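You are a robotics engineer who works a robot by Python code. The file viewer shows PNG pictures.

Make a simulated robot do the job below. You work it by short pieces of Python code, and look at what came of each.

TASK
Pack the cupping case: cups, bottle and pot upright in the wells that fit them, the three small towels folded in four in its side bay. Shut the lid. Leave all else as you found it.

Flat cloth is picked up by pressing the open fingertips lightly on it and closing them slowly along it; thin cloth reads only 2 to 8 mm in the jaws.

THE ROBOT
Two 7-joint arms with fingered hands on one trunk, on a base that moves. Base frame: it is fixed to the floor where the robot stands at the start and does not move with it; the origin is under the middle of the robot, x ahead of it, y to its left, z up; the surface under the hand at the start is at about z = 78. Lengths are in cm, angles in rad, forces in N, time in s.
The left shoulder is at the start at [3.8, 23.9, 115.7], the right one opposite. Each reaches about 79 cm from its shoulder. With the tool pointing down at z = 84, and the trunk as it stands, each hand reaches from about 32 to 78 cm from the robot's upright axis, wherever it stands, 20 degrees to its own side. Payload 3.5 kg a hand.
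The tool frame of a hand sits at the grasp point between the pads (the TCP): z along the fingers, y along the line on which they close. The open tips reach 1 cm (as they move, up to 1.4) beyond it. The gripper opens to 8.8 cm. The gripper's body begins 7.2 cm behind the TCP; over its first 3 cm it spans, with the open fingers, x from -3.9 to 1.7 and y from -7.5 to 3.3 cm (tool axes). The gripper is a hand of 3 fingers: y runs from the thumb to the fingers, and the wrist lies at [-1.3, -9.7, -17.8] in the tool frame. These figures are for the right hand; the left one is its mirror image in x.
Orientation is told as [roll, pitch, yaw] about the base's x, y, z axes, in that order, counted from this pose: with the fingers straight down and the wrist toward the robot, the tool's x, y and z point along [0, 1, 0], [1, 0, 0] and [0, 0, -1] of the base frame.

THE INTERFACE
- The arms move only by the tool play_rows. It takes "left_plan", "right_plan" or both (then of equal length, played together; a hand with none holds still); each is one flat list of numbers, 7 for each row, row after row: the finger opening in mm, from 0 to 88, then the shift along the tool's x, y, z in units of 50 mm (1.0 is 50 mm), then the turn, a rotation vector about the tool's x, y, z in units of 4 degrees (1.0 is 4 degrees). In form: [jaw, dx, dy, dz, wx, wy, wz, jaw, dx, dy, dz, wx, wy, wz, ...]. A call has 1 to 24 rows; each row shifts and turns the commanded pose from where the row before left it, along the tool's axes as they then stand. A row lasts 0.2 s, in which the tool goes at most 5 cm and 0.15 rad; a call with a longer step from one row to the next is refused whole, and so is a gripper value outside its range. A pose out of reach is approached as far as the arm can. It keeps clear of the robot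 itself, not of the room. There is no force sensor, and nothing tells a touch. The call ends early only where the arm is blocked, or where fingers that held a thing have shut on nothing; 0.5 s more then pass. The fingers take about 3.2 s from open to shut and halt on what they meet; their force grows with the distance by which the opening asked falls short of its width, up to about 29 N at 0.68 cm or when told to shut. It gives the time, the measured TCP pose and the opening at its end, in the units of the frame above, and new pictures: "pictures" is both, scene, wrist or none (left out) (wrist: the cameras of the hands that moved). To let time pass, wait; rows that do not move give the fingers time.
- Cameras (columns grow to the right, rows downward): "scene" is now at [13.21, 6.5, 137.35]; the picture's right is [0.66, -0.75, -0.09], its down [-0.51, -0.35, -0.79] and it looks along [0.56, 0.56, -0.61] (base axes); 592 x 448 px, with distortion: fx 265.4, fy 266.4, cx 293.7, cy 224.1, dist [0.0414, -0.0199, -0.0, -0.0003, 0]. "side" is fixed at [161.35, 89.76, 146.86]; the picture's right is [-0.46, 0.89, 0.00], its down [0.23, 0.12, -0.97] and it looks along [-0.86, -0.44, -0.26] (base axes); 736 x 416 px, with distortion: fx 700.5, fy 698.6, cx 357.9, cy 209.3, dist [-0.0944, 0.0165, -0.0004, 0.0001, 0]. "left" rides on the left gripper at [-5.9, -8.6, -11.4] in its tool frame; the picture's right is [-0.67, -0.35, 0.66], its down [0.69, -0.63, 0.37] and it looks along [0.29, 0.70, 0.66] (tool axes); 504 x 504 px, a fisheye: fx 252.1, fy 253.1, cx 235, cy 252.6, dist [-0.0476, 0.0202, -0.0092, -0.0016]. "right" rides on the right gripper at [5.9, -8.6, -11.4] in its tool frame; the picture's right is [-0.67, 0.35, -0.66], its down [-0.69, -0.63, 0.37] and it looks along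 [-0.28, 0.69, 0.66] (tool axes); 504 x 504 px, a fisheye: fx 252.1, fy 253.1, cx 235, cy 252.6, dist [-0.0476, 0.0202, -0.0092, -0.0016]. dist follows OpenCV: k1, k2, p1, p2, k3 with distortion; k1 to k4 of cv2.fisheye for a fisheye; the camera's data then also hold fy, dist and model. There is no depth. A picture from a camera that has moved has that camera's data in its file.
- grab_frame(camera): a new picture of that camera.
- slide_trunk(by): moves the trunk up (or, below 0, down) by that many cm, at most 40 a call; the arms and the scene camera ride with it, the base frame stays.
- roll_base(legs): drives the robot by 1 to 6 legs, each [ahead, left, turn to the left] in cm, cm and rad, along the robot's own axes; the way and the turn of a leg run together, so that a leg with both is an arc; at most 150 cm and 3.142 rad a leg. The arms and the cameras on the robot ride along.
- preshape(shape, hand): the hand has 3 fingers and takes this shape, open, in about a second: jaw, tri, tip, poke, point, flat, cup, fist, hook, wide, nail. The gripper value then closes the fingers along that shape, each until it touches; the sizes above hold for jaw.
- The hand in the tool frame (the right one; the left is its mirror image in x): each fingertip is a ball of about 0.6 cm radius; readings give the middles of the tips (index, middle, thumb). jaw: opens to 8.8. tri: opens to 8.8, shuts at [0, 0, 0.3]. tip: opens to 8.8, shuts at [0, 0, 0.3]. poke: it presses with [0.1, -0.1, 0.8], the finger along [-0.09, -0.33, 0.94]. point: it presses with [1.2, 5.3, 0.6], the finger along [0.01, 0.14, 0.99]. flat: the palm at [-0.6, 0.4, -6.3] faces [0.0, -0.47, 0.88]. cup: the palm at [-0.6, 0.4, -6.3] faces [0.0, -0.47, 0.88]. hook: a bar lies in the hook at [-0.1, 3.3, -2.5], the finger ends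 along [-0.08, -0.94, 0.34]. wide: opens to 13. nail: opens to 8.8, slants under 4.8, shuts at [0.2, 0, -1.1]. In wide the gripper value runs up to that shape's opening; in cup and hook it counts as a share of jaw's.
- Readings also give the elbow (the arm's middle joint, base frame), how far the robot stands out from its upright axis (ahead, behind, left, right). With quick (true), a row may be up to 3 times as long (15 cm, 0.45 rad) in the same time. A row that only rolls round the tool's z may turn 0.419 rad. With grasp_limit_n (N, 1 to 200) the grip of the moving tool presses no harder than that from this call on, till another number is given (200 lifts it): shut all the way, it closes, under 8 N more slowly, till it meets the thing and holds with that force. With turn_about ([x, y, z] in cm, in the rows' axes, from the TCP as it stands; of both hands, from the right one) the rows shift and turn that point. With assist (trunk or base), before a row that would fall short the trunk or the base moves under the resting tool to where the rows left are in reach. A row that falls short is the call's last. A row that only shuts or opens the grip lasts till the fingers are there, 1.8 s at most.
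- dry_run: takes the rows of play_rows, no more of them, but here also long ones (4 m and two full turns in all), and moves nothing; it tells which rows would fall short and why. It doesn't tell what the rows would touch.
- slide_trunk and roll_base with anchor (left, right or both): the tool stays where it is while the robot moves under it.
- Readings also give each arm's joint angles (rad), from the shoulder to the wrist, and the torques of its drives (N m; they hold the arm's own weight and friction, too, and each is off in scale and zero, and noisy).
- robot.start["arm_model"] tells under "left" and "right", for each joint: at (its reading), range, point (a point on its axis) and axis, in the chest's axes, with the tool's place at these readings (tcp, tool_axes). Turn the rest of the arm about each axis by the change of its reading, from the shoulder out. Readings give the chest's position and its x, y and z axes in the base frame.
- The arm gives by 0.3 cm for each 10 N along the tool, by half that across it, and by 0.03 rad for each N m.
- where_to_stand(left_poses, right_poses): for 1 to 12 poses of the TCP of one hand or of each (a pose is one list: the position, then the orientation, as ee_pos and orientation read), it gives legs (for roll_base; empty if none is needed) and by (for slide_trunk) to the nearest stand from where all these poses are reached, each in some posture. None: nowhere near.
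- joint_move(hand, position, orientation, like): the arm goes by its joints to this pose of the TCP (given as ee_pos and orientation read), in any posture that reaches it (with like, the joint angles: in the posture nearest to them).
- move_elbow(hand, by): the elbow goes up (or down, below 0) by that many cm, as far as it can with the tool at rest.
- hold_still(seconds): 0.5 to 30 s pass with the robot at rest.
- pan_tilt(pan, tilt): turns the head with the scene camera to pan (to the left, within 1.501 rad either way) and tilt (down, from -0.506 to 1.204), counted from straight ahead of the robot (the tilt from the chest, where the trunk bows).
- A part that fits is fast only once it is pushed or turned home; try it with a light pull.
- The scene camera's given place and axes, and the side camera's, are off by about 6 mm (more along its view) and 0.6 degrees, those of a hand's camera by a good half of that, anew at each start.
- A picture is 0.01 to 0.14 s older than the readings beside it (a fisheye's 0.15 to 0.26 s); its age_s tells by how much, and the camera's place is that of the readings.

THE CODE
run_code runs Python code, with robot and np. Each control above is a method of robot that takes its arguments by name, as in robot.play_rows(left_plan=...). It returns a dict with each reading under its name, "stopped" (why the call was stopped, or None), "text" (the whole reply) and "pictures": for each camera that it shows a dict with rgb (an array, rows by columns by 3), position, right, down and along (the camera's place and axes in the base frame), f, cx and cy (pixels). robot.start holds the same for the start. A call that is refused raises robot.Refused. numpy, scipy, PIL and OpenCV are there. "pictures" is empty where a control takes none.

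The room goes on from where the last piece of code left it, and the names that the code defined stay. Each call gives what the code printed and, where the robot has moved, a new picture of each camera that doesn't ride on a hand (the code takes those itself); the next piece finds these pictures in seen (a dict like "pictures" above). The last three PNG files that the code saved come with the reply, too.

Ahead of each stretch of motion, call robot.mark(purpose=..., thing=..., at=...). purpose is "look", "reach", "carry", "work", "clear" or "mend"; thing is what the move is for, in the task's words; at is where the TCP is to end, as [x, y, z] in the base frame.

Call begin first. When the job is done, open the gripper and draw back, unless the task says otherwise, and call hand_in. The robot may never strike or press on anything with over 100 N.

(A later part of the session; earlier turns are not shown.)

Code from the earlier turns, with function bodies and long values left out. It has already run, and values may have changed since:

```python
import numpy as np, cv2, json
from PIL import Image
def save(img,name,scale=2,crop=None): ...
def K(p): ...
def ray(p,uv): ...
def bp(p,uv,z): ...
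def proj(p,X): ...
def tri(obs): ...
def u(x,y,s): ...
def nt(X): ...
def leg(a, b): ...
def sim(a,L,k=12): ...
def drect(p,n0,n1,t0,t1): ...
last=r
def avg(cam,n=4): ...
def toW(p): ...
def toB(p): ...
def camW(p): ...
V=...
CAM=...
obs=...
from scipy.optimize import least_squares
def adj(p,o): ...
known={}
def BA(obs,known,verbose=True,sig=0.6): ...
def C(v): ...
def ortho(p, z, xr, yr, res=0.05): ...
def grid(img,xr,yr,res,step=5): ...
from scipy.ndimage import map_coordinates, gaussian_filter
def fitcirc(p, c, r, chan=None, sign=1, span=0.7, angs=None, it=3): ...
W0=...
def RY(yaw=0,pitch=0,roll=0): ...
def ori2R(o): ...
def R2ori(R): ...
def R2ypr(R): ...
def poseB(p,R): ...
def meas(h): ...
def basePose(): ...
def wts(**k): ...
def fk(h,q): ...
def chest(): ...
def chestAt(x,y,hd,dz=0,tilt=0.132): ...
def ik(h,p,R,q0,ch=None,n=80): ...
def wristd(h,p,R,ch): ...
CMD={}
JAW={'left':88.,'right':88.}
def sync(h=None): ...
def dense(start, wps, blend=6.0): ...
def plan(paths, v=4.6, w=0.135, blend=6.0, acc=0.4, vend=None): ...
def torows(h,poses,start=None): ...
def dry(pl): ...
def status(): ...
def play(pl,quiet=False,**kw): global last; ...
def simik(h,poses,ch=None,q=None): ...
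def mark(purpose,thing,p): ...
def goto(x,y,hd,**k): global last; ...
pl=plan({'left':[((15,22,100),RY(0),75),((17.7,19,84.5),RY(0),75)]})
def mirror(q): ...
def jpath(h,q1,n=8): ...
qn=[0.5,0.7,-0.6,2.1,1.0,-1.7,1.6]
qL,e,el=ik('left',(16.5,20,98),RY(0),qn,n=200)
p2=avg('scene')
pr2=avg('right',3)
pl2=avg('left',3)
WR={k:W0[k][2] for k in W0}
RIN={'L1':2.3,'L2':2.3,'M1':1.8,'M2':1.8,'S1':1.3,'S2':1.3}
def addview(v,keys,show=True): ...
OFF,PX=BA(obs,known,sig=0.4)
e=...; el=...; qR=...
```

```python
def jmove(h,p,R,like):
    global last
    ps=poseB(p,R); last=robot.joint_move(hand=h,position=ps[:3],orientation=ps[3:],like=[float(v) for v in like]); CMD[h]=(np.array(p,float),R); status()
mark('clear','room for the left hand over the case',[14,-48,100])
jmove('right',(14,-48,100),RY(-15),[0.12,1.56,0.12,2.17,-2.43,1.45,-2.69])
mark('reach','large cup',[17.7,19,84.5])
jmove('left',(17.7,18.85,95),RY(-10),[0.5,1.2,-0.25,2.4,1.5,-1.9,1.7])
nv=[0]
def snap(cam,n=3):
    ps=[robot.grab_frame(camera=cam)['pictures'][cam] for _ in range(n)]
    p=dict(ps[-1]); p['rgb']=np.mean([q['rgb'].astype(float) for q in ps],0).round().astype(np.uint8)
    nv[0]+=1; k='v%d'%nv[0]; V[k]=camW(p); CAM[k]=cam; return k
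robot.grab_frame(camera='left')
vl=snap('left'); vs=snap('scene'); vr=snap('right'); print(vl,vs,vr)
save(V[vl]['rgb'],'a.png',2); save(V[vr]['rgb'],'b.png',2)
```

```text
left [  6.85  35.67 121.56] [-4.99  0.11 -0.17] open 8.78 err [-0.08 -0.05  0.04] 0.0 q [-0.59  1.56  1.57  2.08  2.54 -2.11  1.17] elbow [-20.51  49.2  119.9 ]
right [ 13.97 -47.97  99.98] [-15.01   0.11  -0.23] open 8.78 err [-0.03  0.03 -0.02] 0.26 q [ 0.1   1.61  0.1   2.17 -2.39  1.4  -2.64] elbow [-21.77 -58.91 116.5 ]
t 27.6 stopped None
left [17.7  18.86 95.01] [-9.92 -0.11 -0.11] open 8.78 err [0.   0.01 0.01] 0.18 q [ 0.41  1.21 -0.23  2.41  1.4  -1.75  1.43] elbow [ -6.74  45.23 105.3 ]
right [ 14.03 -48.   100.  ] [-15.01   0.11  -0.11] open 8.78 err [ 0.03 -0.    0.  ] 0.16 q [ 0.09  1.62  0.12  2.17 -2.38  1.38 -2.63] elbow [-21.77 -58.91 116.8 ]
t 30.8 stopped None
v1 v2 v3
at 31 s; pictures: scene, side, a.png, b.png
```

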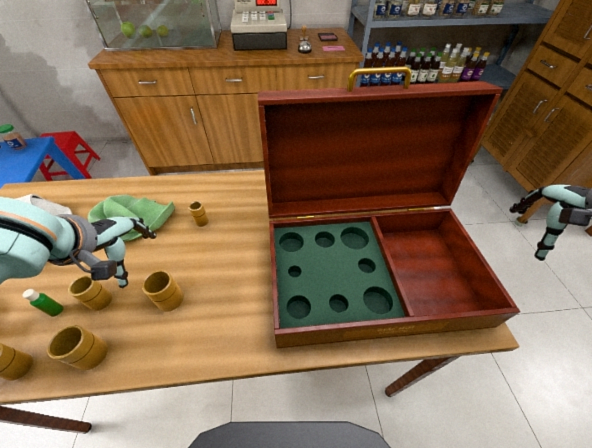

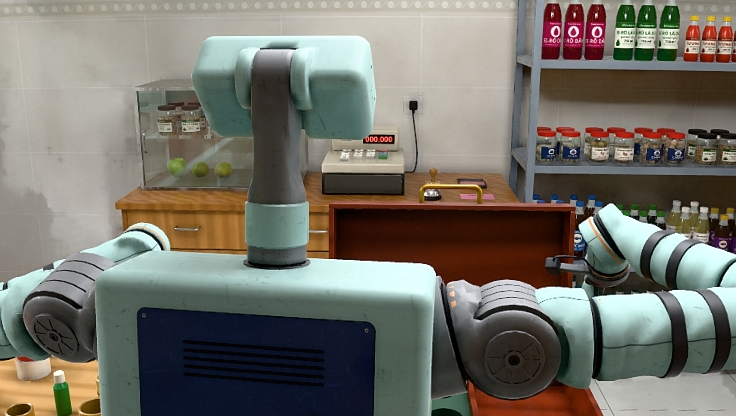

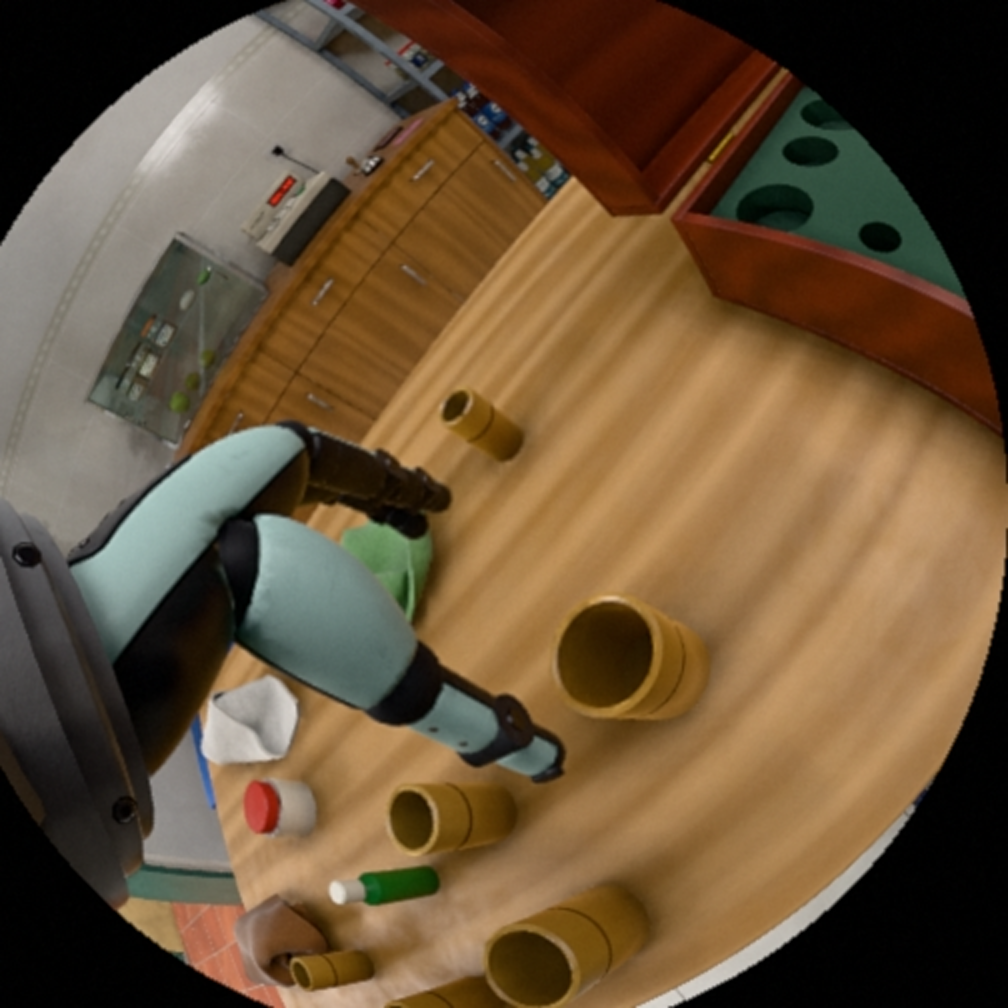

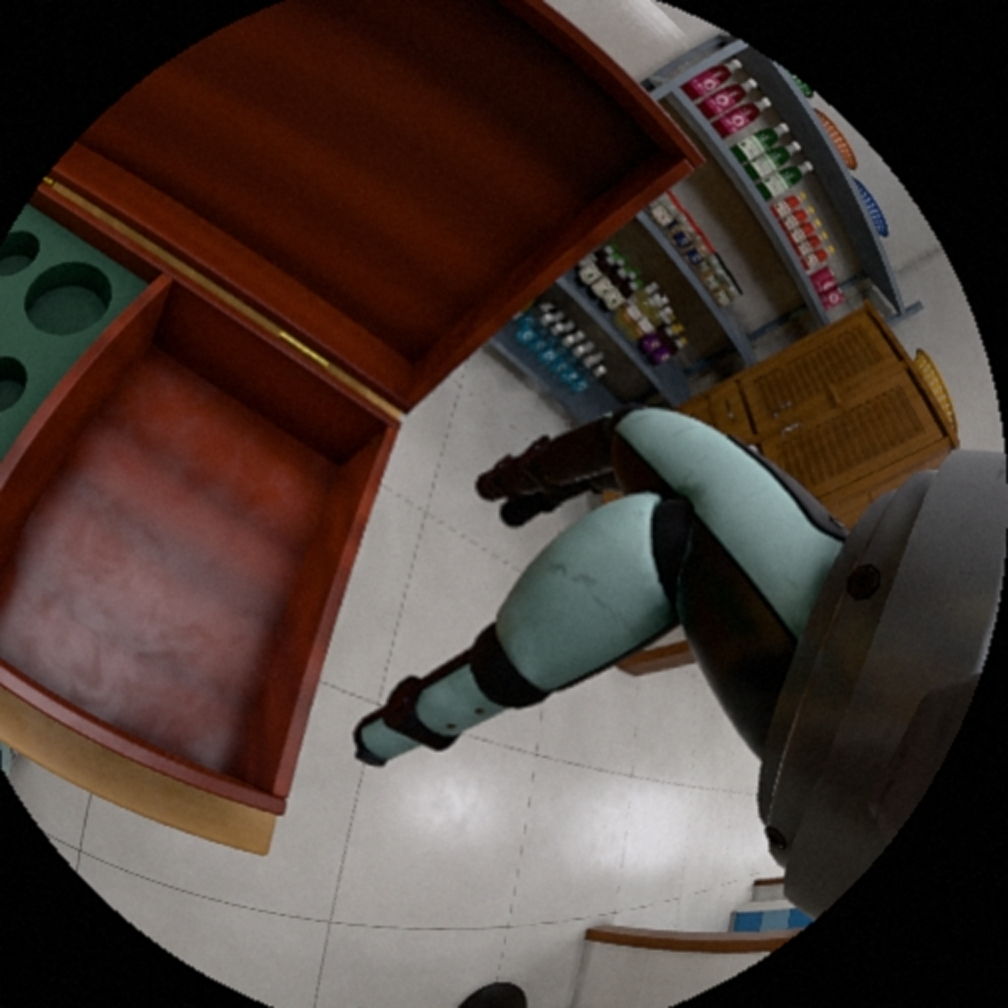

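```python
def circ3(c,r,n=60):
    A=np.linspace(0,2*np.pi,n); return np.array(c)+np.c_[r*np.cos(A),r*np.sin(A),0*A]
def overlay(v,name,curves=(),balls=(),scale=2,crop=None,ret=False):
    p=C(v); im=p['rgb']; x0=y0=0
    if crop: im=im[crop[1]:crop[3],crop[0]:crop[2]]; x0,y0=crop[:2]
    im=cv2.resize(im,None,fx=scale,fy=scale,interpolation=cv2.INTER_CUBIC)
    def px(X): return (proj(p,X)-[x0,y0]+.5)*scale-.5
    for cu,col in curves: cv2.polylines(im,[np.round(px(cu)*16).astype(np.int32)],False,col,1,cv2.LINE_AA,4)
    for c,rr in balls:
        d=np.array(c)-p['position']; d/=np.linalg.norm(d); a=np.cross(d,[0,1,.3]); a/=np.linalg.norm(a); b=np.cross(d,a); A=np.linspace(0,2*np.pi,30)[:,None]
        cv2.polylines(im,[np.round(px(c+rr*(np.cos(A)*a+np.sin(A)*b))*16).astype(np.int32)],False,(255,0,255),1,cv2.LINE_AA,4)
    if ret: return im
    Image.fromarray(im).save(name)
def tips(h): p,R=meas(h); return [p+R@np.array(t) for t in last[h+'_fingertips']]
addview('v1',['L1','L2','M1','S1','wFL','wML','wFM'])
addview('v2',list(WR)+['L1','L2','S1'])
addview('v3',['wFR'])
OFF,PX=BA(obs,known,sig=0.4,verbose=False)
print(OFF); print({k:PX[k] for k in ['L1','L2','M1','wFL','wNR']})
a=overlay('v1',None,[(circ3(PX['L1'],2.75),(0,255,255)),(circ3([*PX['L1'][:2],78],2.75),(0,255,255))],[(t,.6) for t in tips('left')],4,(170,200,380,410),True)
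b=overlay('v3',None,[],[(t,.6) for t in tips('right')],4,(150,200,360,410),True)
Image.fromarray(np.hstack([a,b])).save('a.png')
a=overlay('v2',None,[],[(t,.6) for t in tips('left')],8,(80,200,180,300),True)
b=overlay('v2',None,[],[(t,.6) for t in tips('right')],8,(490,170,590,270),True)
Image.fromarray(np.hstack([a,b])).save('b.png')
```

```text
v1 L1 [-0.   -0.22  0.  ] 4.78 0.011
v1 L2 [-0.03 -0.07  0.  ] 4.78 0.012
v1 M1 [ 0.04 -0.06  0.  ] 3.77 0.013
v1 S1 [ 0.07 -0.4   0.  ] 2.67 0.025
v1 wFL [-0.09 -0.39  0.  ] 5.8 0.021
v1 wML [-0.1  -0.39  0.  ] 2.89 0.011
v1 wFM [-0.12 -0.46  0.  ] 4.75 0.021
v2 wFL [ 0.04 -0.04  0.  ] 5.79 0.023
v2 wFM [ 0.04 -0.04  0.  ] 4.76 0.023
v2 wFR [ 0.04 -0.03  0.  ] 6.68 0.014
v2 wML [ 0.07 -0.03  0.  ] 2.88 0.016
v2 wMR [ 0.05 -0.02  0.  ] 3.79 0.012
v2 wNL [ 0.06 -0.05  0.  ] 4.8 0.013
v2 wNM [ 0.04 -0.04  0.  ] 3.78 0.015
v2 wNR [ 0.03 -0.04  0.  ] 5.79 0.023
v2 L1 [ 0.03 -0.03  0.  ] 4.73 0.012
v2 L2 [ 0.04 -0.03  0.  ] 4.74 0.013
v2 S1 [-0.01 -0.04  0.  ] 2.7 0.049
v3 wFR [-0.1  -0.21  0.  ] 6.66 0.015
{'scene': array([ 0.44,  0.11,  0.47, -0.01,  0.  , -0.  ]), 'side': array([-0.29, -0.07,  0.27, -0.01,  0.  ,  0.  ]), 'left': array([ 0.41, -0.3 ,  0.41,  0.  , -0.  , -0.  ]), 'right': array([ 0.11, -0.  ,  0.17, -0.01, -0.  , -0.  ])}
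{'L1': array([17.72, 19.04, 86.21]), 'L2': array([ 7.56, 31.76, 86.22]), 'M1': array([18.94, 34.36, 85.31]), 'wFL': array([26.45, -8.98, 84.74]), 'wNR': array([ 10.63, -25.04,  84.8 ])}
at 31 s; pictures: a.png, b.png
```

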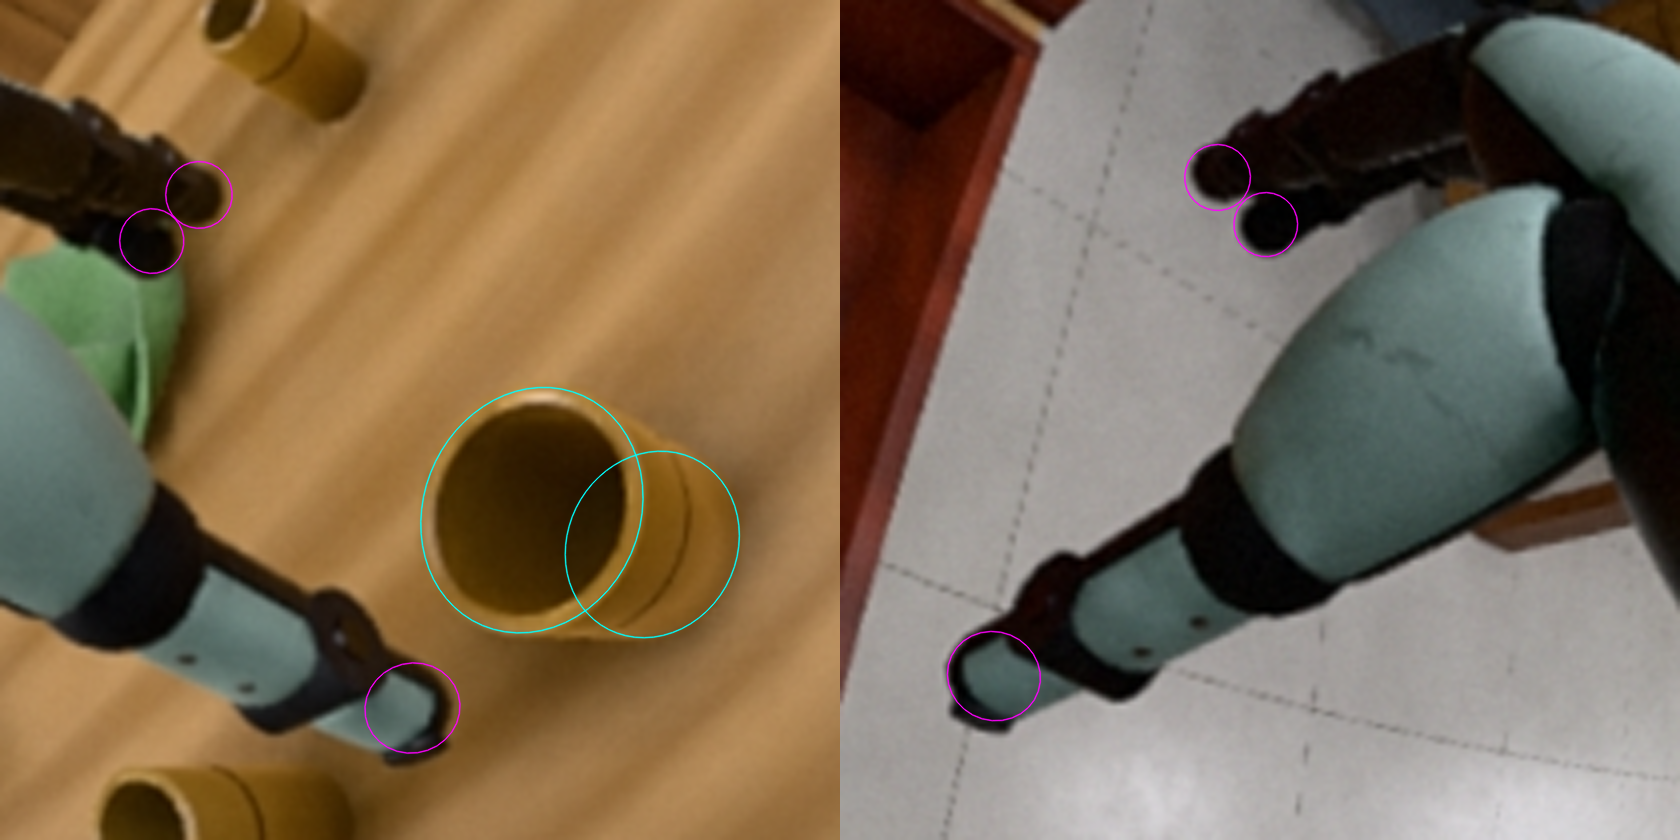

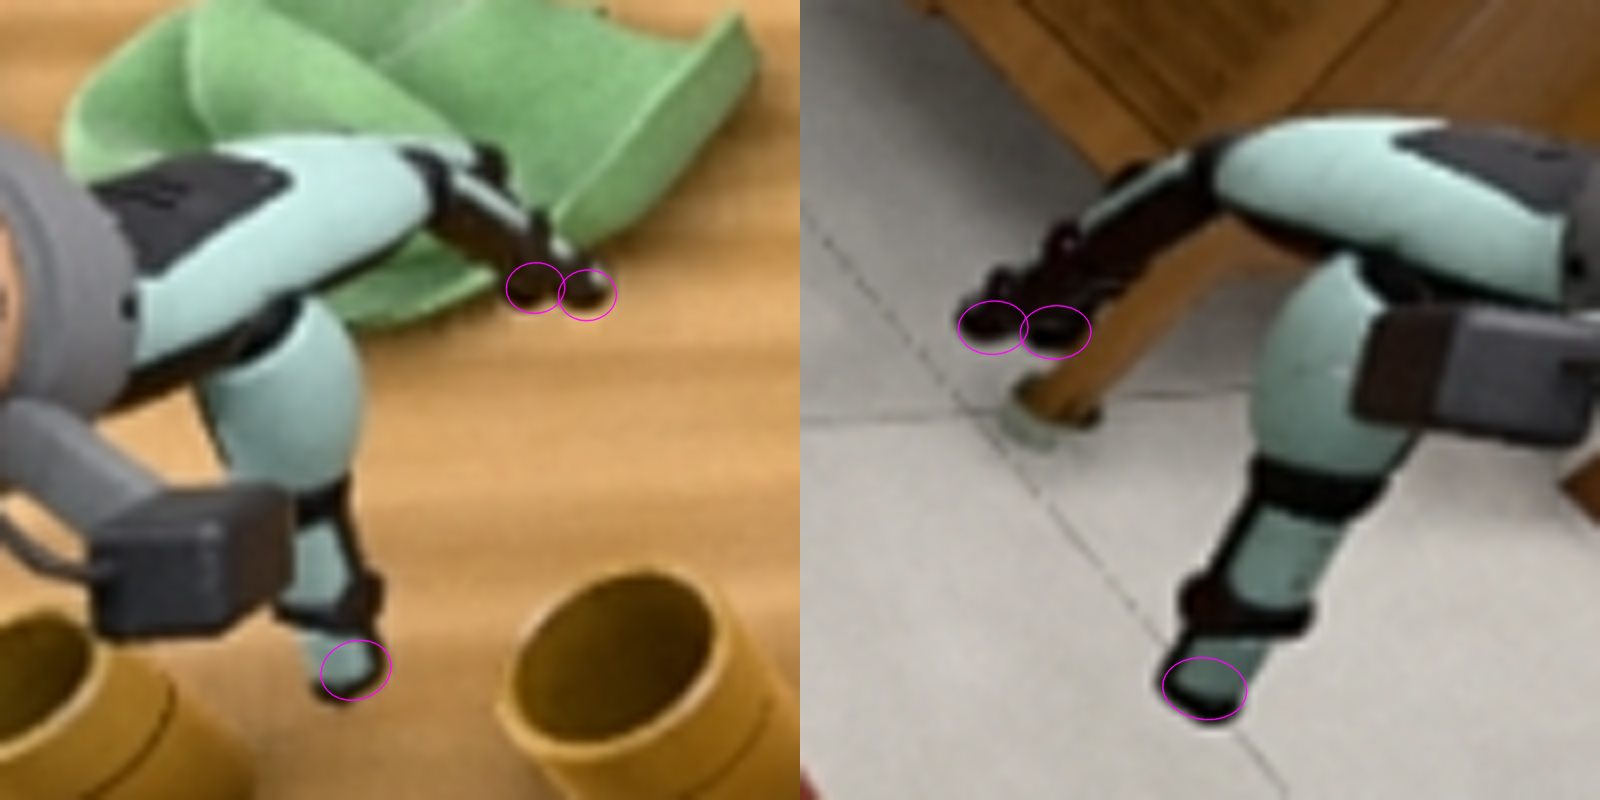

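```python
def tcp_for(c,R,z,off=(0.12,0)):
    p=np.array([c[0],c[1],z])-R@np.array([off[0],off[1],0]); p[2]=z; return p
def hold(h,j,n=1): return [(CMD[h][0],CMD[h][1],j)]*n
R=RY(-10); p=tcp_for(PX['L1'],R,84.3)
mark('reach','large cup',p)
pl=plan({'left':[(p,R,76)]},v=3.5)
pl['left']+=[(p,R,40)]
play(pl,grasp_limit_n=12)
print(last['left_fingertips'])
vl=snap('left')
overlay(vl,'a.png',[(circ3(PX['L1'],2.75),(0,255,255)),(circ3([*PX['L1'][:2],78],2.75),(0,255,255))],[(t,.6) for t in tips('left')],4,(140,170,400,430))
```

```text
EXTRA ["left joints allow a turn about the tool's z of: [5.061, -1.571]"]
left [17.68 18.92 84.31] [-9.8  -0.11 -0.23] open 4.99 err [-0.02 -0.    0.01] 0.32 q [ 0.22  1.02 -0.36  2.28  0.98 -1.51  1.23] elbow [-10.72  43.37  98.8 ]
right [ 14.02 -48.01  99.99] [-15.01   0.11  -0.11] open 8.78 err [ 0.02 -0.01 -0.01] 0.16 q [ 0.09  1.62  0.11  2.17 -2.38  1.38 -2.63] elbow [-21.77 -58.91 116.8 ]
t 33.7 stopped None
[[-0.43, 3.26, 0.37], [0.97, 3.16, 0.41], [-0.04, -3.16, 0.21]]
at 34 s; pictures: scene, side, a.png
```

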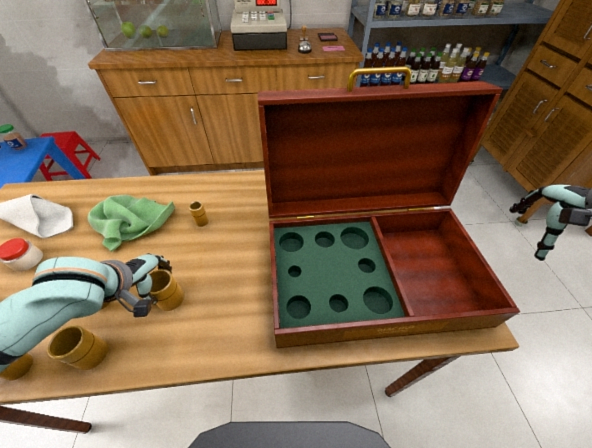

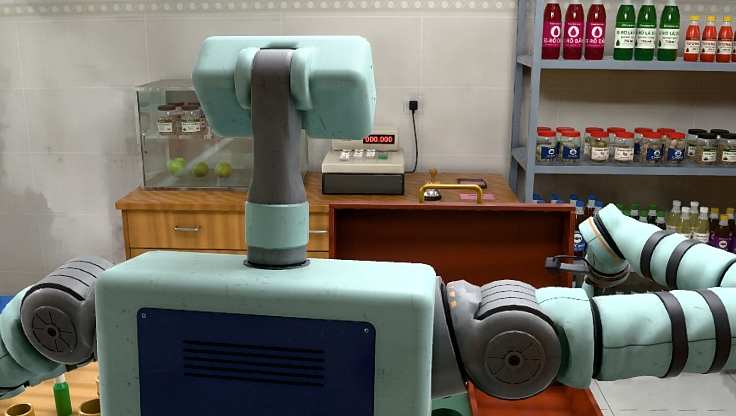

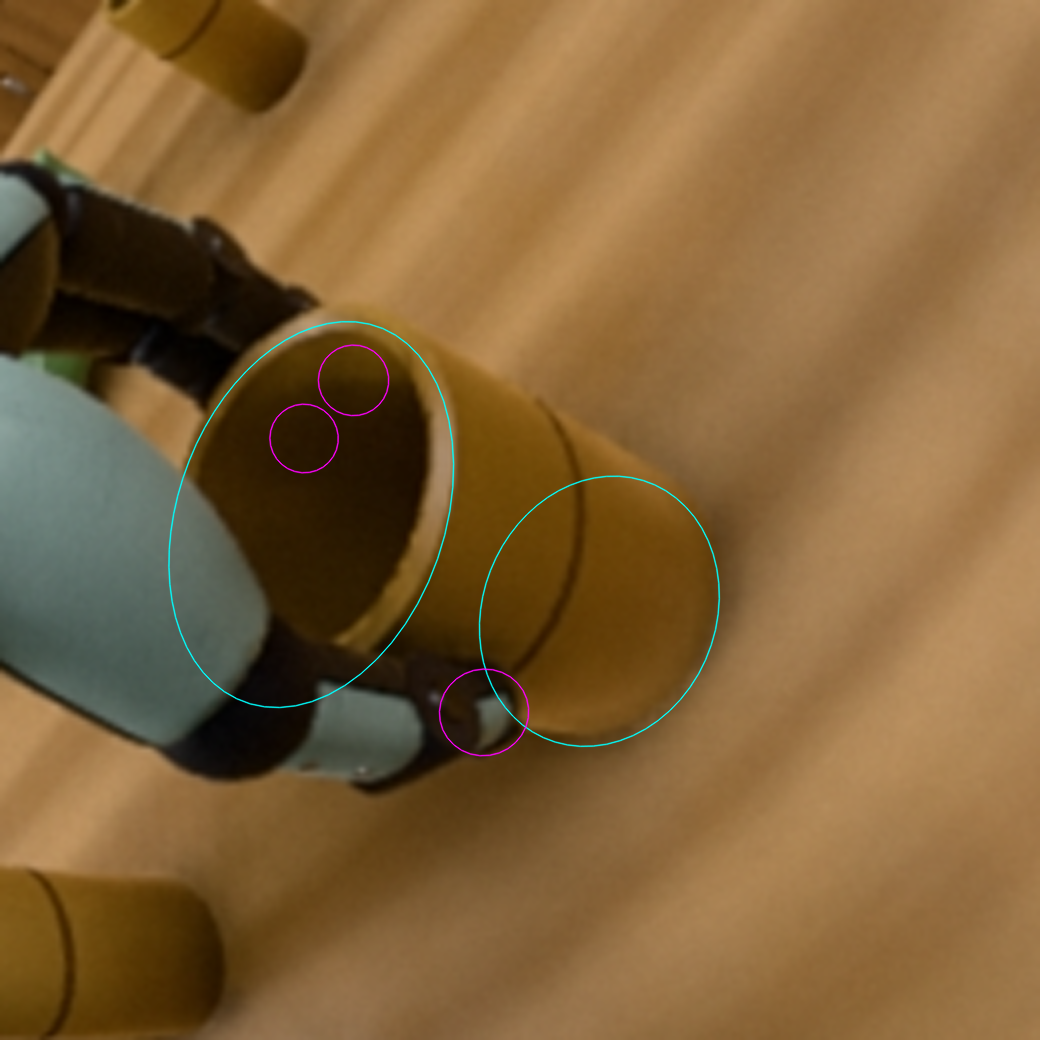

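```python
ZT=77.9
def carry(well,yaw,zg,ztop=90.5,gap=1.0,off=(0.12,0),via=None):
    p0,Rc=CMD['left']; R=RY(yaw); d=zg-ZT; j=JAW['left']
    ph=tcp_for(PX[well],R,84.8+gap+d,off)
    wps=[(np.r_[p0[:2],ztop+d],Rc,j)]+(via or [])+[(np.r_[ph[:2],ztop+d],R,j),(ph,R,j)]
    return plan({'left':wps},blend=[5]+[8]*len(via or [])+[3.5,3],v=4.4)
pl=carry('wFL',-25,84.3); dry(pl)
mark('carry','large cup',CMD['left'][0]*0+[*PX['wFL'][:2],88.7])
play(pl)
robot.grab_frame(camera='left')
vl=snap('left'); vs=snap('scene')
p,R=meas('left'); cb=p+R@[0.12,0,84.3-ZT]; ct=p+R@[0.12,0,84.3-86.25]
overlay(vl,'a.png',[(circ3(ct,2.75),(0,255,255)),(circ3(cb,2.75),(0,255,255)),(circ3(PX['wFL'],2.9),(255,0,0))],[],4,(140,170,400,430))
overlay(vs,'b.png',[(circ3(ct,2.75),(0,255,255)),(circ3(cb,2.75),(0,255,255)),(circ3(PX['wFL'],2.9),(255,0,0))],[],8,(240,180,360,290))
```

```text
dry: 12 rows every row is in reach
left fingertips at the last pose, as now bent (base frame): [[55.3, 36.2, 91.8], [55.5, 34.7, 91.8], [61.6, 35.6, 91.9]]
EXTRA ["left joints allow a turn about the tool's z of: [2.269, -0.873]"]
left [26.39 -9.11 92.18] [-25.22   0.23   0.  ] open 4.88 err [-0.   -0.02 -0.02] 0.32 q [ 1.08  0.44 -0.81  1.75  1.14 -1.81  1.39] elbow [  9.14  22.2  101.5 ]
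right [ 14.05 -48.05  99.97] [-15.01   0.11  -0.11] open 8.78 err [ 0.05 -0.05 -0.03] 0.16 q [ 0.09  1.62  0.11  2.17 -2.38  1.38 -2.63] elbow [-21.86 -58.87 116.9 ]
t 36.6 stopped None
at 37 s; pictures: scene, side, a.png, b.png
```

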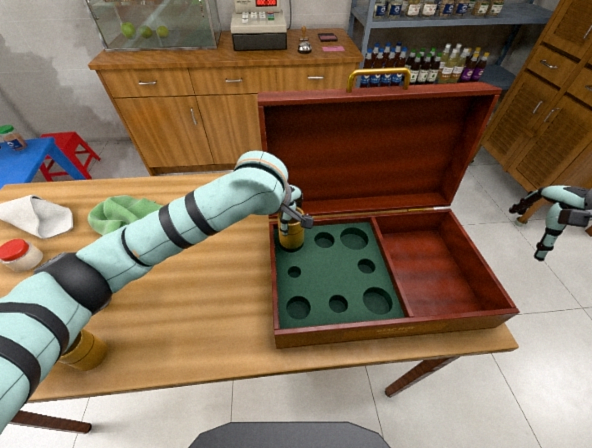

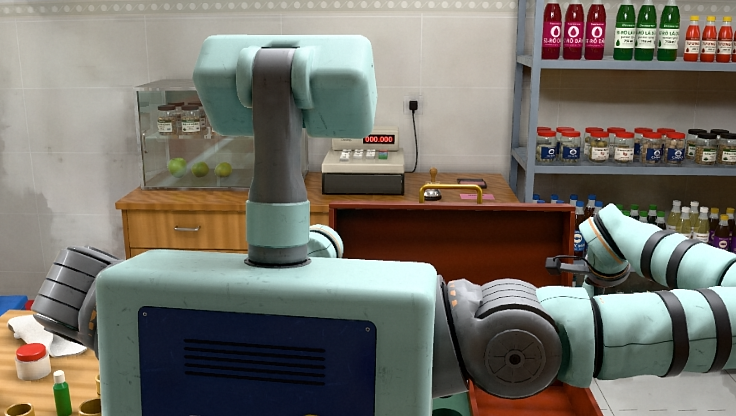

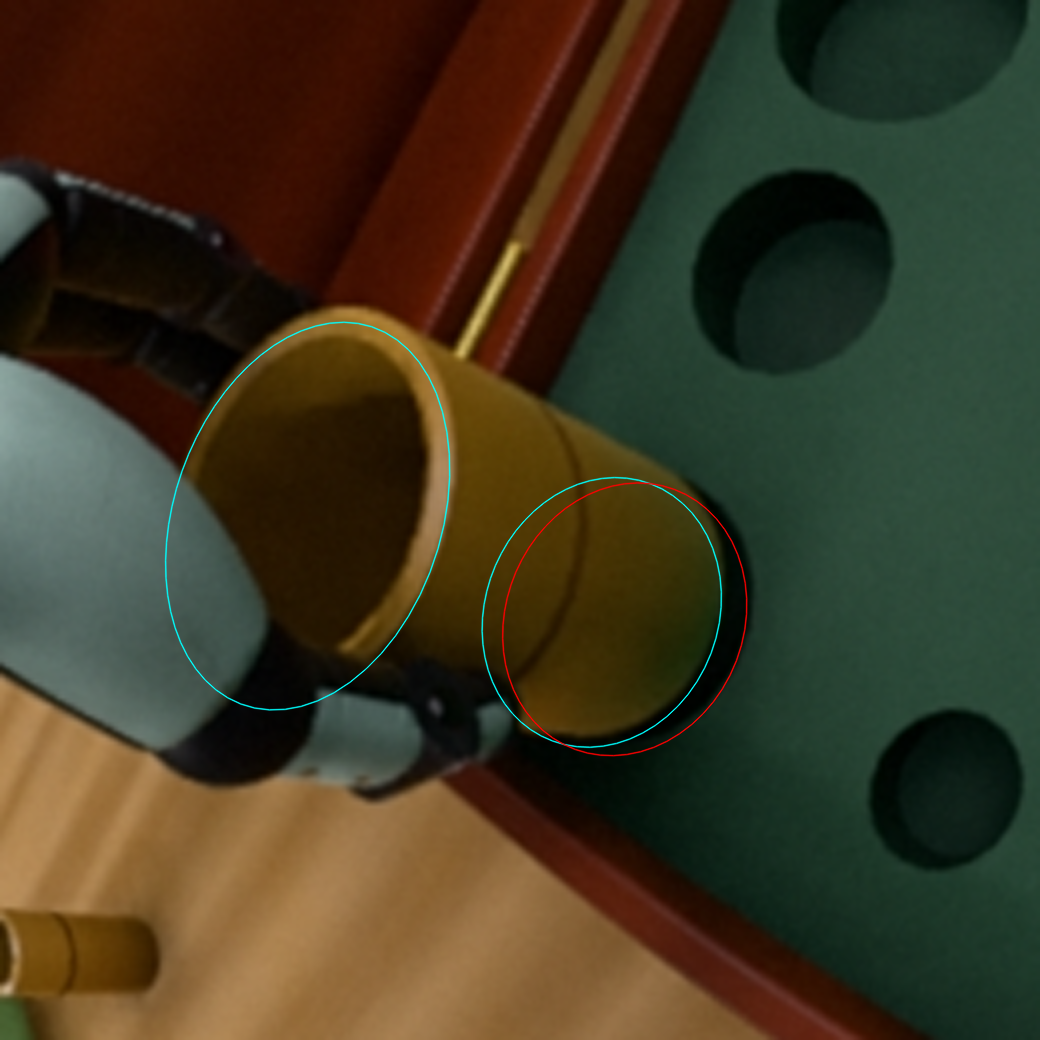

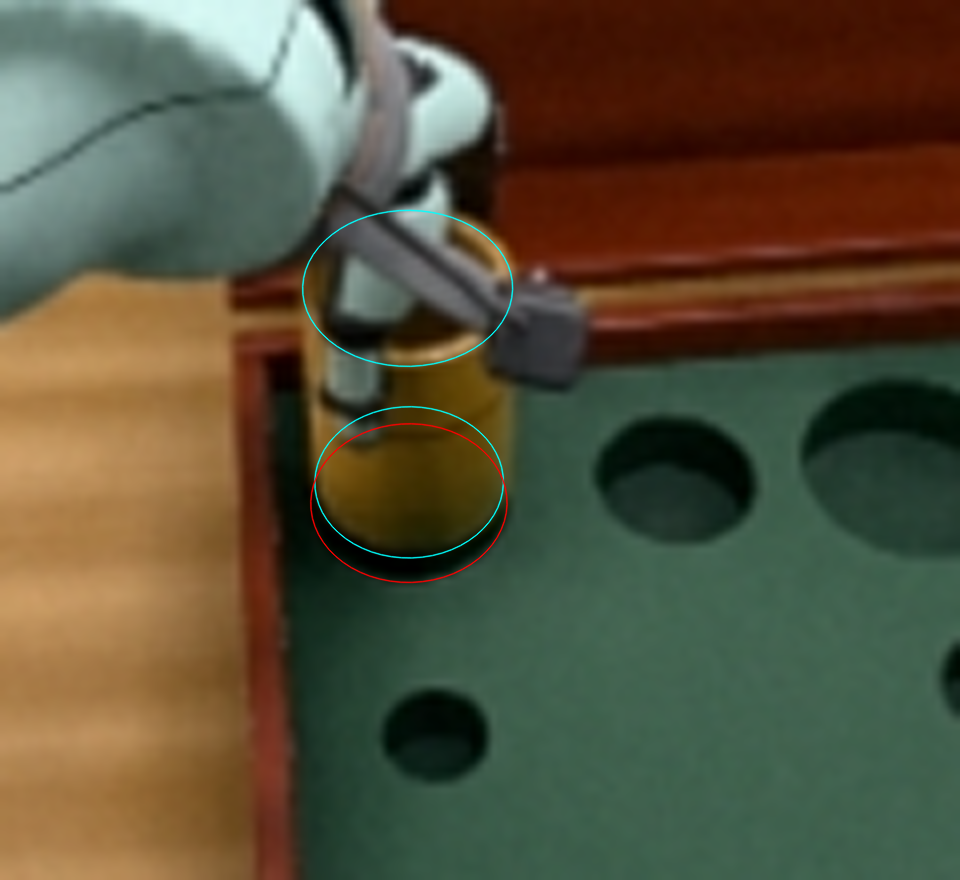

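```python
addview(vl,['wFM','wML']); addview(vs,['wFM','wFR','wML','wMR','wNL','wNM','wNR'])
OFF,PX=BA(obs,known,sig=0.4,verbose=False)
print({k:PX[k] for k in WR}); 
for k in ['wFM','wFR']:
    for dz in (2.3,2.5,2.7):
        c,rr,e=fitcirc(C(vl),PX[k]-[0,0,dz],WR[k],chan=[0,1,0],sign=-1,angs=np.arange(-20,70,5)-20,it=1,span=0.5); print(k,dz,c-PX[k],rr)
def cylmodel(p,top,ax,r,rin,H):
    ax=ax/np.linalg.norm(ax); d=p['position']-top; e1=d-ax*(d@ax); D=np.linalg.norm(e1); e1/=D; e2=np.cross(ax,e1); a0=np.arccos(r/D)
    def ring(rad,h,A): return top-ax*h+rad*(np.cos(A)[:,None]*e1+np.sin(A)[:,None]*e2)
    cs=[]
    if rin: cs.append(ring(rin,0,np.linspace(0,2*np.pi,40,endpoint=False)))
    cs.append(ring(r,0.1,np.linspace(a0,2*np.pi-a0,20)))
    for s in (1,-1): cs.append(np.array([ring(r,h,np.array([s*a0]))[0] for h in np.linspace(.5,H-.5,24)]))
    cs.append(ring(r-0.05,H-0.05,np.linspace(-a0,a0,24)))
    return cs
def fitcyl(views,top,r,rin,H,ax=(0,0,1.),iters=(5,3,2)):
    x=np.r_[top,ax[0],ax[1]]; x0=x.copy()
    for span in iters:
        T_=[]
        for v in views:
            p=C(v); img=np.sqrt(p['rgb'].astype(float)+4); sp=span if CAM[v]!='scene' else max(1.2,span/2.5)
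            E=[];Nn=[];Wt=[]
            for cu in cylmodel(p,x[:3],np.r_[x[3:],1],r,rin,H):
                uv=proj(p,cu); t=np.gradient(uv,axis=0); n=np.c_[-t[:,1],t[:,0]]; n/=np.linalg.norm(n,axis=1,keepdims=True)
                ss=np.arange(-sp-1,sp+1.01,0.2); Q=uv[:,None]+n[:,None]*ss[None,:,None]
                G=sum(gaussian_filter(map_coordinates(img[...,c],[Q[...,1],Q[...,0]],order=3,mode='nearest'),(0,2),order=(0,1))**2 for c in range(3))**.5
                j=G[:,5:-5].argmax(1)+5; g=G[np.arange(len(j)),j]; ok=(j>5)&(j<len(ss)-6)&(g>0.06)
                E.append(uv+n*ss[j][:,None]); Nn.append(n); Wt.append(ok*np.minimum(g/0.2,1))
            T_.append((p,np.vstack(E),np.vstack(Nn),np.concatenate(Wt)))
        def f(x):
            res=[(((proj(p,np.vstack(cylmodel(p,x[:3],np.r_[x[3:],1],r,rin,H)))-E)*Nn).sum(1)*Wt/0.5) for p,E,Nn,Wt in T_]
            return np.concatenate(res+[[(x[2]-x0[2])/0.05]*3,(x[3:]-x0[3:])/0.03])
        s=least_squares(f,x,loss='cauchy'); x=s.x
    a=np.r_[x[3:],1]; a/=np.linalg.norm(a)
    return x[:3],a,x[:3]-a*H
def showcyl(v,name,top,a,r,rin,H,extra=(),scale=4,crop=(140,170,400,430),ret=False):
    return overlay(v,name,[(c,(0,255,255)) for c in cylmodel(C(v),top,a,r,rin,H)]+list(extra),[],scale,crop,ret)
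top,a,bot=fitcyl([vl],ct,2.75,2.38,8.35); print(top,a*57.3,bot,'tool',R.T@(top-p),R.T@(bot-p))
top,a,bot=fitcyl([vl,vs],ct,2.75,2.38,8.35); print(top,a*57.3,bot,'tool',R.T@(top-p),R.T@(bot-p)); print('well',PX['wFL'])
showcyl(vl,'a.png',top,a,2.75,2.38,8.35,[(circ3(PX['wFL'],2.9),(255,0,0)),(circ3(PX['wFM']-[0,0,2.5],2.4),(255,0,0)),(circ3(PX['wFM'],2.4),(255,0,0))])
```

```text
v5 wFM [-0.09 -0.17  0.  ] 4.74 0.013
v5 wML [ 0.07 -0.18  0.  ] 2.89 0.009
v6 wFM [ 0.06 -0.01  0.  ] 4.75 0.016
v6 wFR [0.01 0.02 0.  ] 6.69 0.024
v6 wML [ 0.07 -0.03  0.  ] 2.88 0.013
v6 wMR [ 0.03 -0.02  0.  ] 3.78 0.014
v6 wNL [ 0.05 -0.04  0.  ] 4.8 0.013
v6 wNM [ 0.03 -0.04  0.  ] 3.77 0.013
v6 wNR [ 0.04 -0.03  0.  ] 5.78 0.013
{'wFL': array([26.47, -9.  , 84.57]), 'wFM': array([ 26.43, -17.01,  84.66]), 'wFR': array([ 26.49, -24.22,  84.48]), 'wML': array([18.54, -9.11, 84.51]), 'wMR': array([ 18.65, -25.06,  84.54]), 'wNL': array([10.52, -9.13, 84.56]), 'wNM': array([ 10.57, -17.11,  84.64]), 'wNR': array([ 10.63, -25.09,  84.64])}
wFM 2.3 [-0.19 -0.03 -2.3 ] 2.386679577599395
wFM 2.5 [-0.09 -0.08 -2.5 ] 2.409619155307391
wFM 2.7 [ 0.01 -0.15 -2.7 ] 2.4248344589029585
wFR 2.3 [-0.19  0.02 -2.3 ] 3.1654977316082156
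wFR 2.5 [ 0.   -0.11 -2.5 ] 3.1058484036868292
wFR 2.7 [ 0.12 -0.22 -2.7 ] 3.1132130305555283
[26.26 -9.12 94.3 ] [-0.1   1.05 57.29] [26.28 -9.27 85.95] tool [-0.06 -0.12 -2.12] [-0.19 -0.01  6.23]
[26.27 -9.12 94.3 ] [-0.01  1.   57.29] [26.27 -9.26 85.95] tool [-0.05 -0.12 -2.12] [-0.19 -0.02  6.23]
well [26.47 -9.   84.57]
at 37 s; pictures: a.png
```

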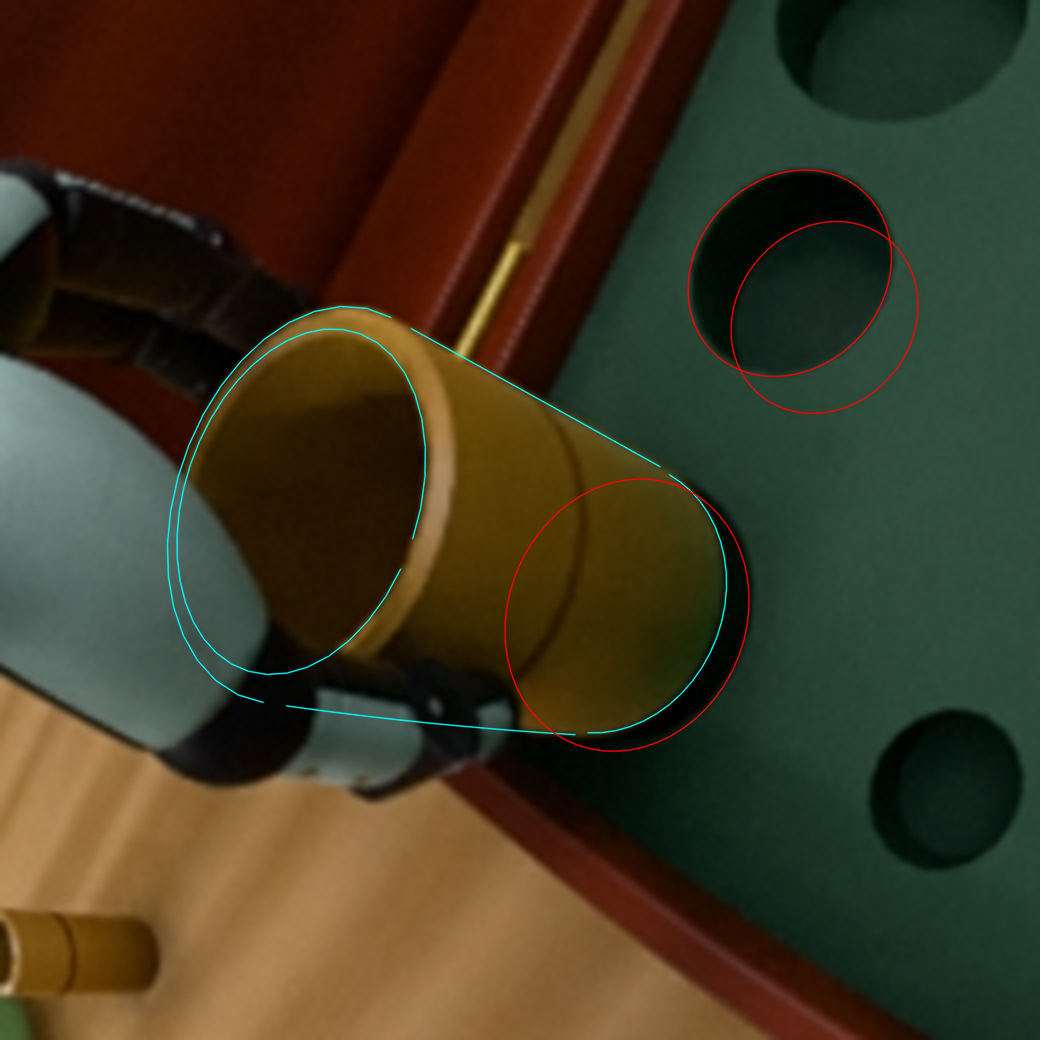

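```python
print({k:PX[k] for k in ['L1','L2','M1','M2','S1','S2','pot','bot','tabFL','caseNL']}); print({k:(v[:3],np.degrees(v[3:])) for k,v in OFF.items()})
def fitcyl2(views,top,r,rin,H,sig=(0.05,0.001,0.001,0.001,0.03),ax=(0,0,1.),iters=(5,3,2)):
    # sig: z, r, rin, H, tilt
    x=np.r_[top,ax[0],ax[1],r,rin,H]; x0=x.copy()
    M=lambda p,x: cylmodel(p,x[:3],np.r_[x[3:5],1],x[5],x[6] if rin else 0,x[7])
    for span in iters:
        T_=[]
        for v in views:
            p=C(v); img=np.sqrt(p['rgb'].astype(float)+4); sp=span*min(1,max(0.3,18/np.linalg.norm(p['position']-x[:3]))); sp=max(sp,1.2)
            E=[];Nn=[];Wt=[]
            for cu in M(p,x):
                uv=proj(p,cu); t=np.gradient(uv,axis=0); n=np.c_[-t[:,1],t[:,0]]; n/=np.linalg.norm(n,axis=1,keepdims=True)
                ss=np.arange(-sp-1,sp+1.01,0.2); Q=uv[:,None]+n[:,None]*ss[None,:,None]
                G=sum(gaussian_filter(map_coordinates(img[...,c],[Q[...,1],Q[...,0]],order=3,mode='nearest'),(0,2),order=(0,1))**2 for c in range(3))**.5
                j=G[:,5:-5].argmax(1)+5; g=G[np.arange(len(j)),j]; ok=(j>5)&(j<len(ss)-6)&(g>0.05)
                E.append(uv+n*ss[j][:,None]); Nn.append(n); Wt.append(ok*np.minimum(g/0.2,1))
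            T_.append((p,np.vstack(E),np.vstack(Nn),np.concatenate(Wt)))
        def f(x):
            res=[(((proj(p,np.vstack(M(p,x)))-E)*Nn).sum(1)*Wt/0.5) for p,E,Nn,Wt in T_]
            res=np.concatenate(res); res=np.sign(res)*np.sqrt(np.log1p(res**2))
            return np.r_[res/2,(x[2]-x0[2])/sig[0],(x[5:]-x0[5:])/np.array(sig[1:4]),(x[3:5]-x0[3:5])/sig[4]]
        s=least_squares(f,x); x=s.x
    a=np.r_[x[3:5],1]; a/=np.linalg.norm(a)
    return x[:3],a,x[:3]-a*x[7],x[5:]
for k,r_,ri,H in [('L1',2.75,2.38,8.35),('L2',2.75,2.38,8.35),('M1',2.25,1.88,7.5),('S1',1.75,1.35,6.8)]:
    print(k,*fitcyl2(['v1','v2','p2','p1','pF','sd','pl2'] if k!='L2' else ['v1','v2','p2','p1','pF','pl2'],PX[k],r_,ri,H,sig=(1,1,1,1,0.001),iters=(4,2,2)))
print('grasp',*fitcyl2(['v4'],PX['L1']+[0,0,.2],2.75,2.38,8.35,sig=(1,.01,.01,1,0.03)))
```

```text
{'L1': array([17.71, 19.08, 86.07]), 'L2': array([ 7.55, 31.79, 86.1 ]), 'M1': array([18.93, 34.39, 85.17]), 'M2': array([ 6.49, 44.77, 85.2 ]), 'S1': array([40.55, 15.27, 84.51]), 'S2': array([13.35, 56.61, 84.51]), 'pot': array([31.48, 56.2 , 83.1 ]), 'bot': array([17.45, 43.04, 86.18]), 'tabFL': array([62.25, 79.08, 77.65]), 'caseNL': array([ 5.21, -4.33, 86.18])}
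{'scene': (array([0.46, 0.18, 0.51]), array([-0.73,  0.19, -0.1 ])), 'side': (array([-0.25, -0.01,  0.18]), array([-0.34,  0.06,  0.02])), 'left': (array([ 0.46, -0.16,  0.5 ]), array([ 0.1 , -0.01, -0.2 ])), 'right': (array([0.05, 0.03, 0.24]), array([-0.4 , -0.21, -0.23]))}
L1 [17.71 19.14 86.02] [ 0. -0.  1.] [17.71 19.14 77.74] [2.75 2.35 8.28]
L2 [ 7.56 31.9  85.99] [ 0. -0.  1.] [ 7.56 31.9  77.73] [2.79 2.35 8.26]
M1 [18.91 34.42 85.19] [ 0. -0.  1.] [18.91 34.42 77.7 ] [2.22 1.82 7.5 ]
S1 [40.63 15.19 84.42] [0. 0. 1.] [40.62 15.19 77.75] [1.59 1.26 6.67]
grasp [17.72 18.94 86.33] [-0.01  0.    1.  ] [17.83 18.9  77.84] [2.75 2.38 8.49]
at 37 s; pictures: none, as the robot has not moved
```

```python
def insert(dxy,zend,R=None,pre=0.5):
    p0,Rc=CMD['left']; R=Rc if R is None else R; j=JAW['left']
    p1=p0+[dxy[0],dxy[1],-pre]; p2=np.r_[p1[:2],zend]
    return play(plan({'left':[(p1,R,j),(p2,R,j)]},v=[0.8,1.3],blend=0.2))
insert((0.1,0.22),88.7)
robot.grab_frame(camera='left'); vl=snap('left')
p,R=meas('left')
top,a,bot,d=fitcyl2([vl],p+R@[-.05,-.1,-2.05],2.75,2.38,8.45,sig=(.3,.01,.01,.01,.03)); print(top,a*57.3,bot,R.T@(top-p))
showcyl(vl,'a.png',top,a,2.75,2.38,8.45,[(circ3(PX['wFL'],2.9),(255,0,0))])
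```

```text
EXTRA ["left joints allow a turn about the tool's z of: [2.269, -1.222]"]
left [26.49 -8.91 88.67] [-25.22   0.11   0.  ] open 4.88 err [-0.   -0.03 -0.03] 0.25 q [ 1.02  0.44 -0.85  1.72  1.04 -1.71  1.34] elbow [ 8.09 22.55 99.8 ]
right [ 14.05 -48.07  99.96] [-15.01   0.11  -0.11] open 8.78 err [ 0.05 -0.07 -0.04] 0.16 q [ 0.09  1.62  0.11  2.17 -2.38  1.38 -2.63] elbow [-21.86 -58.87 116.9 ]
t 37.8 stopped None
[26.42 -8.89 90.73] [ 0.06  1.38 57.28] [26.41 -9.09 82.28] [-0.01 -0.08 -2.06]
at 38 s; pictures: scene, side, a.png
```

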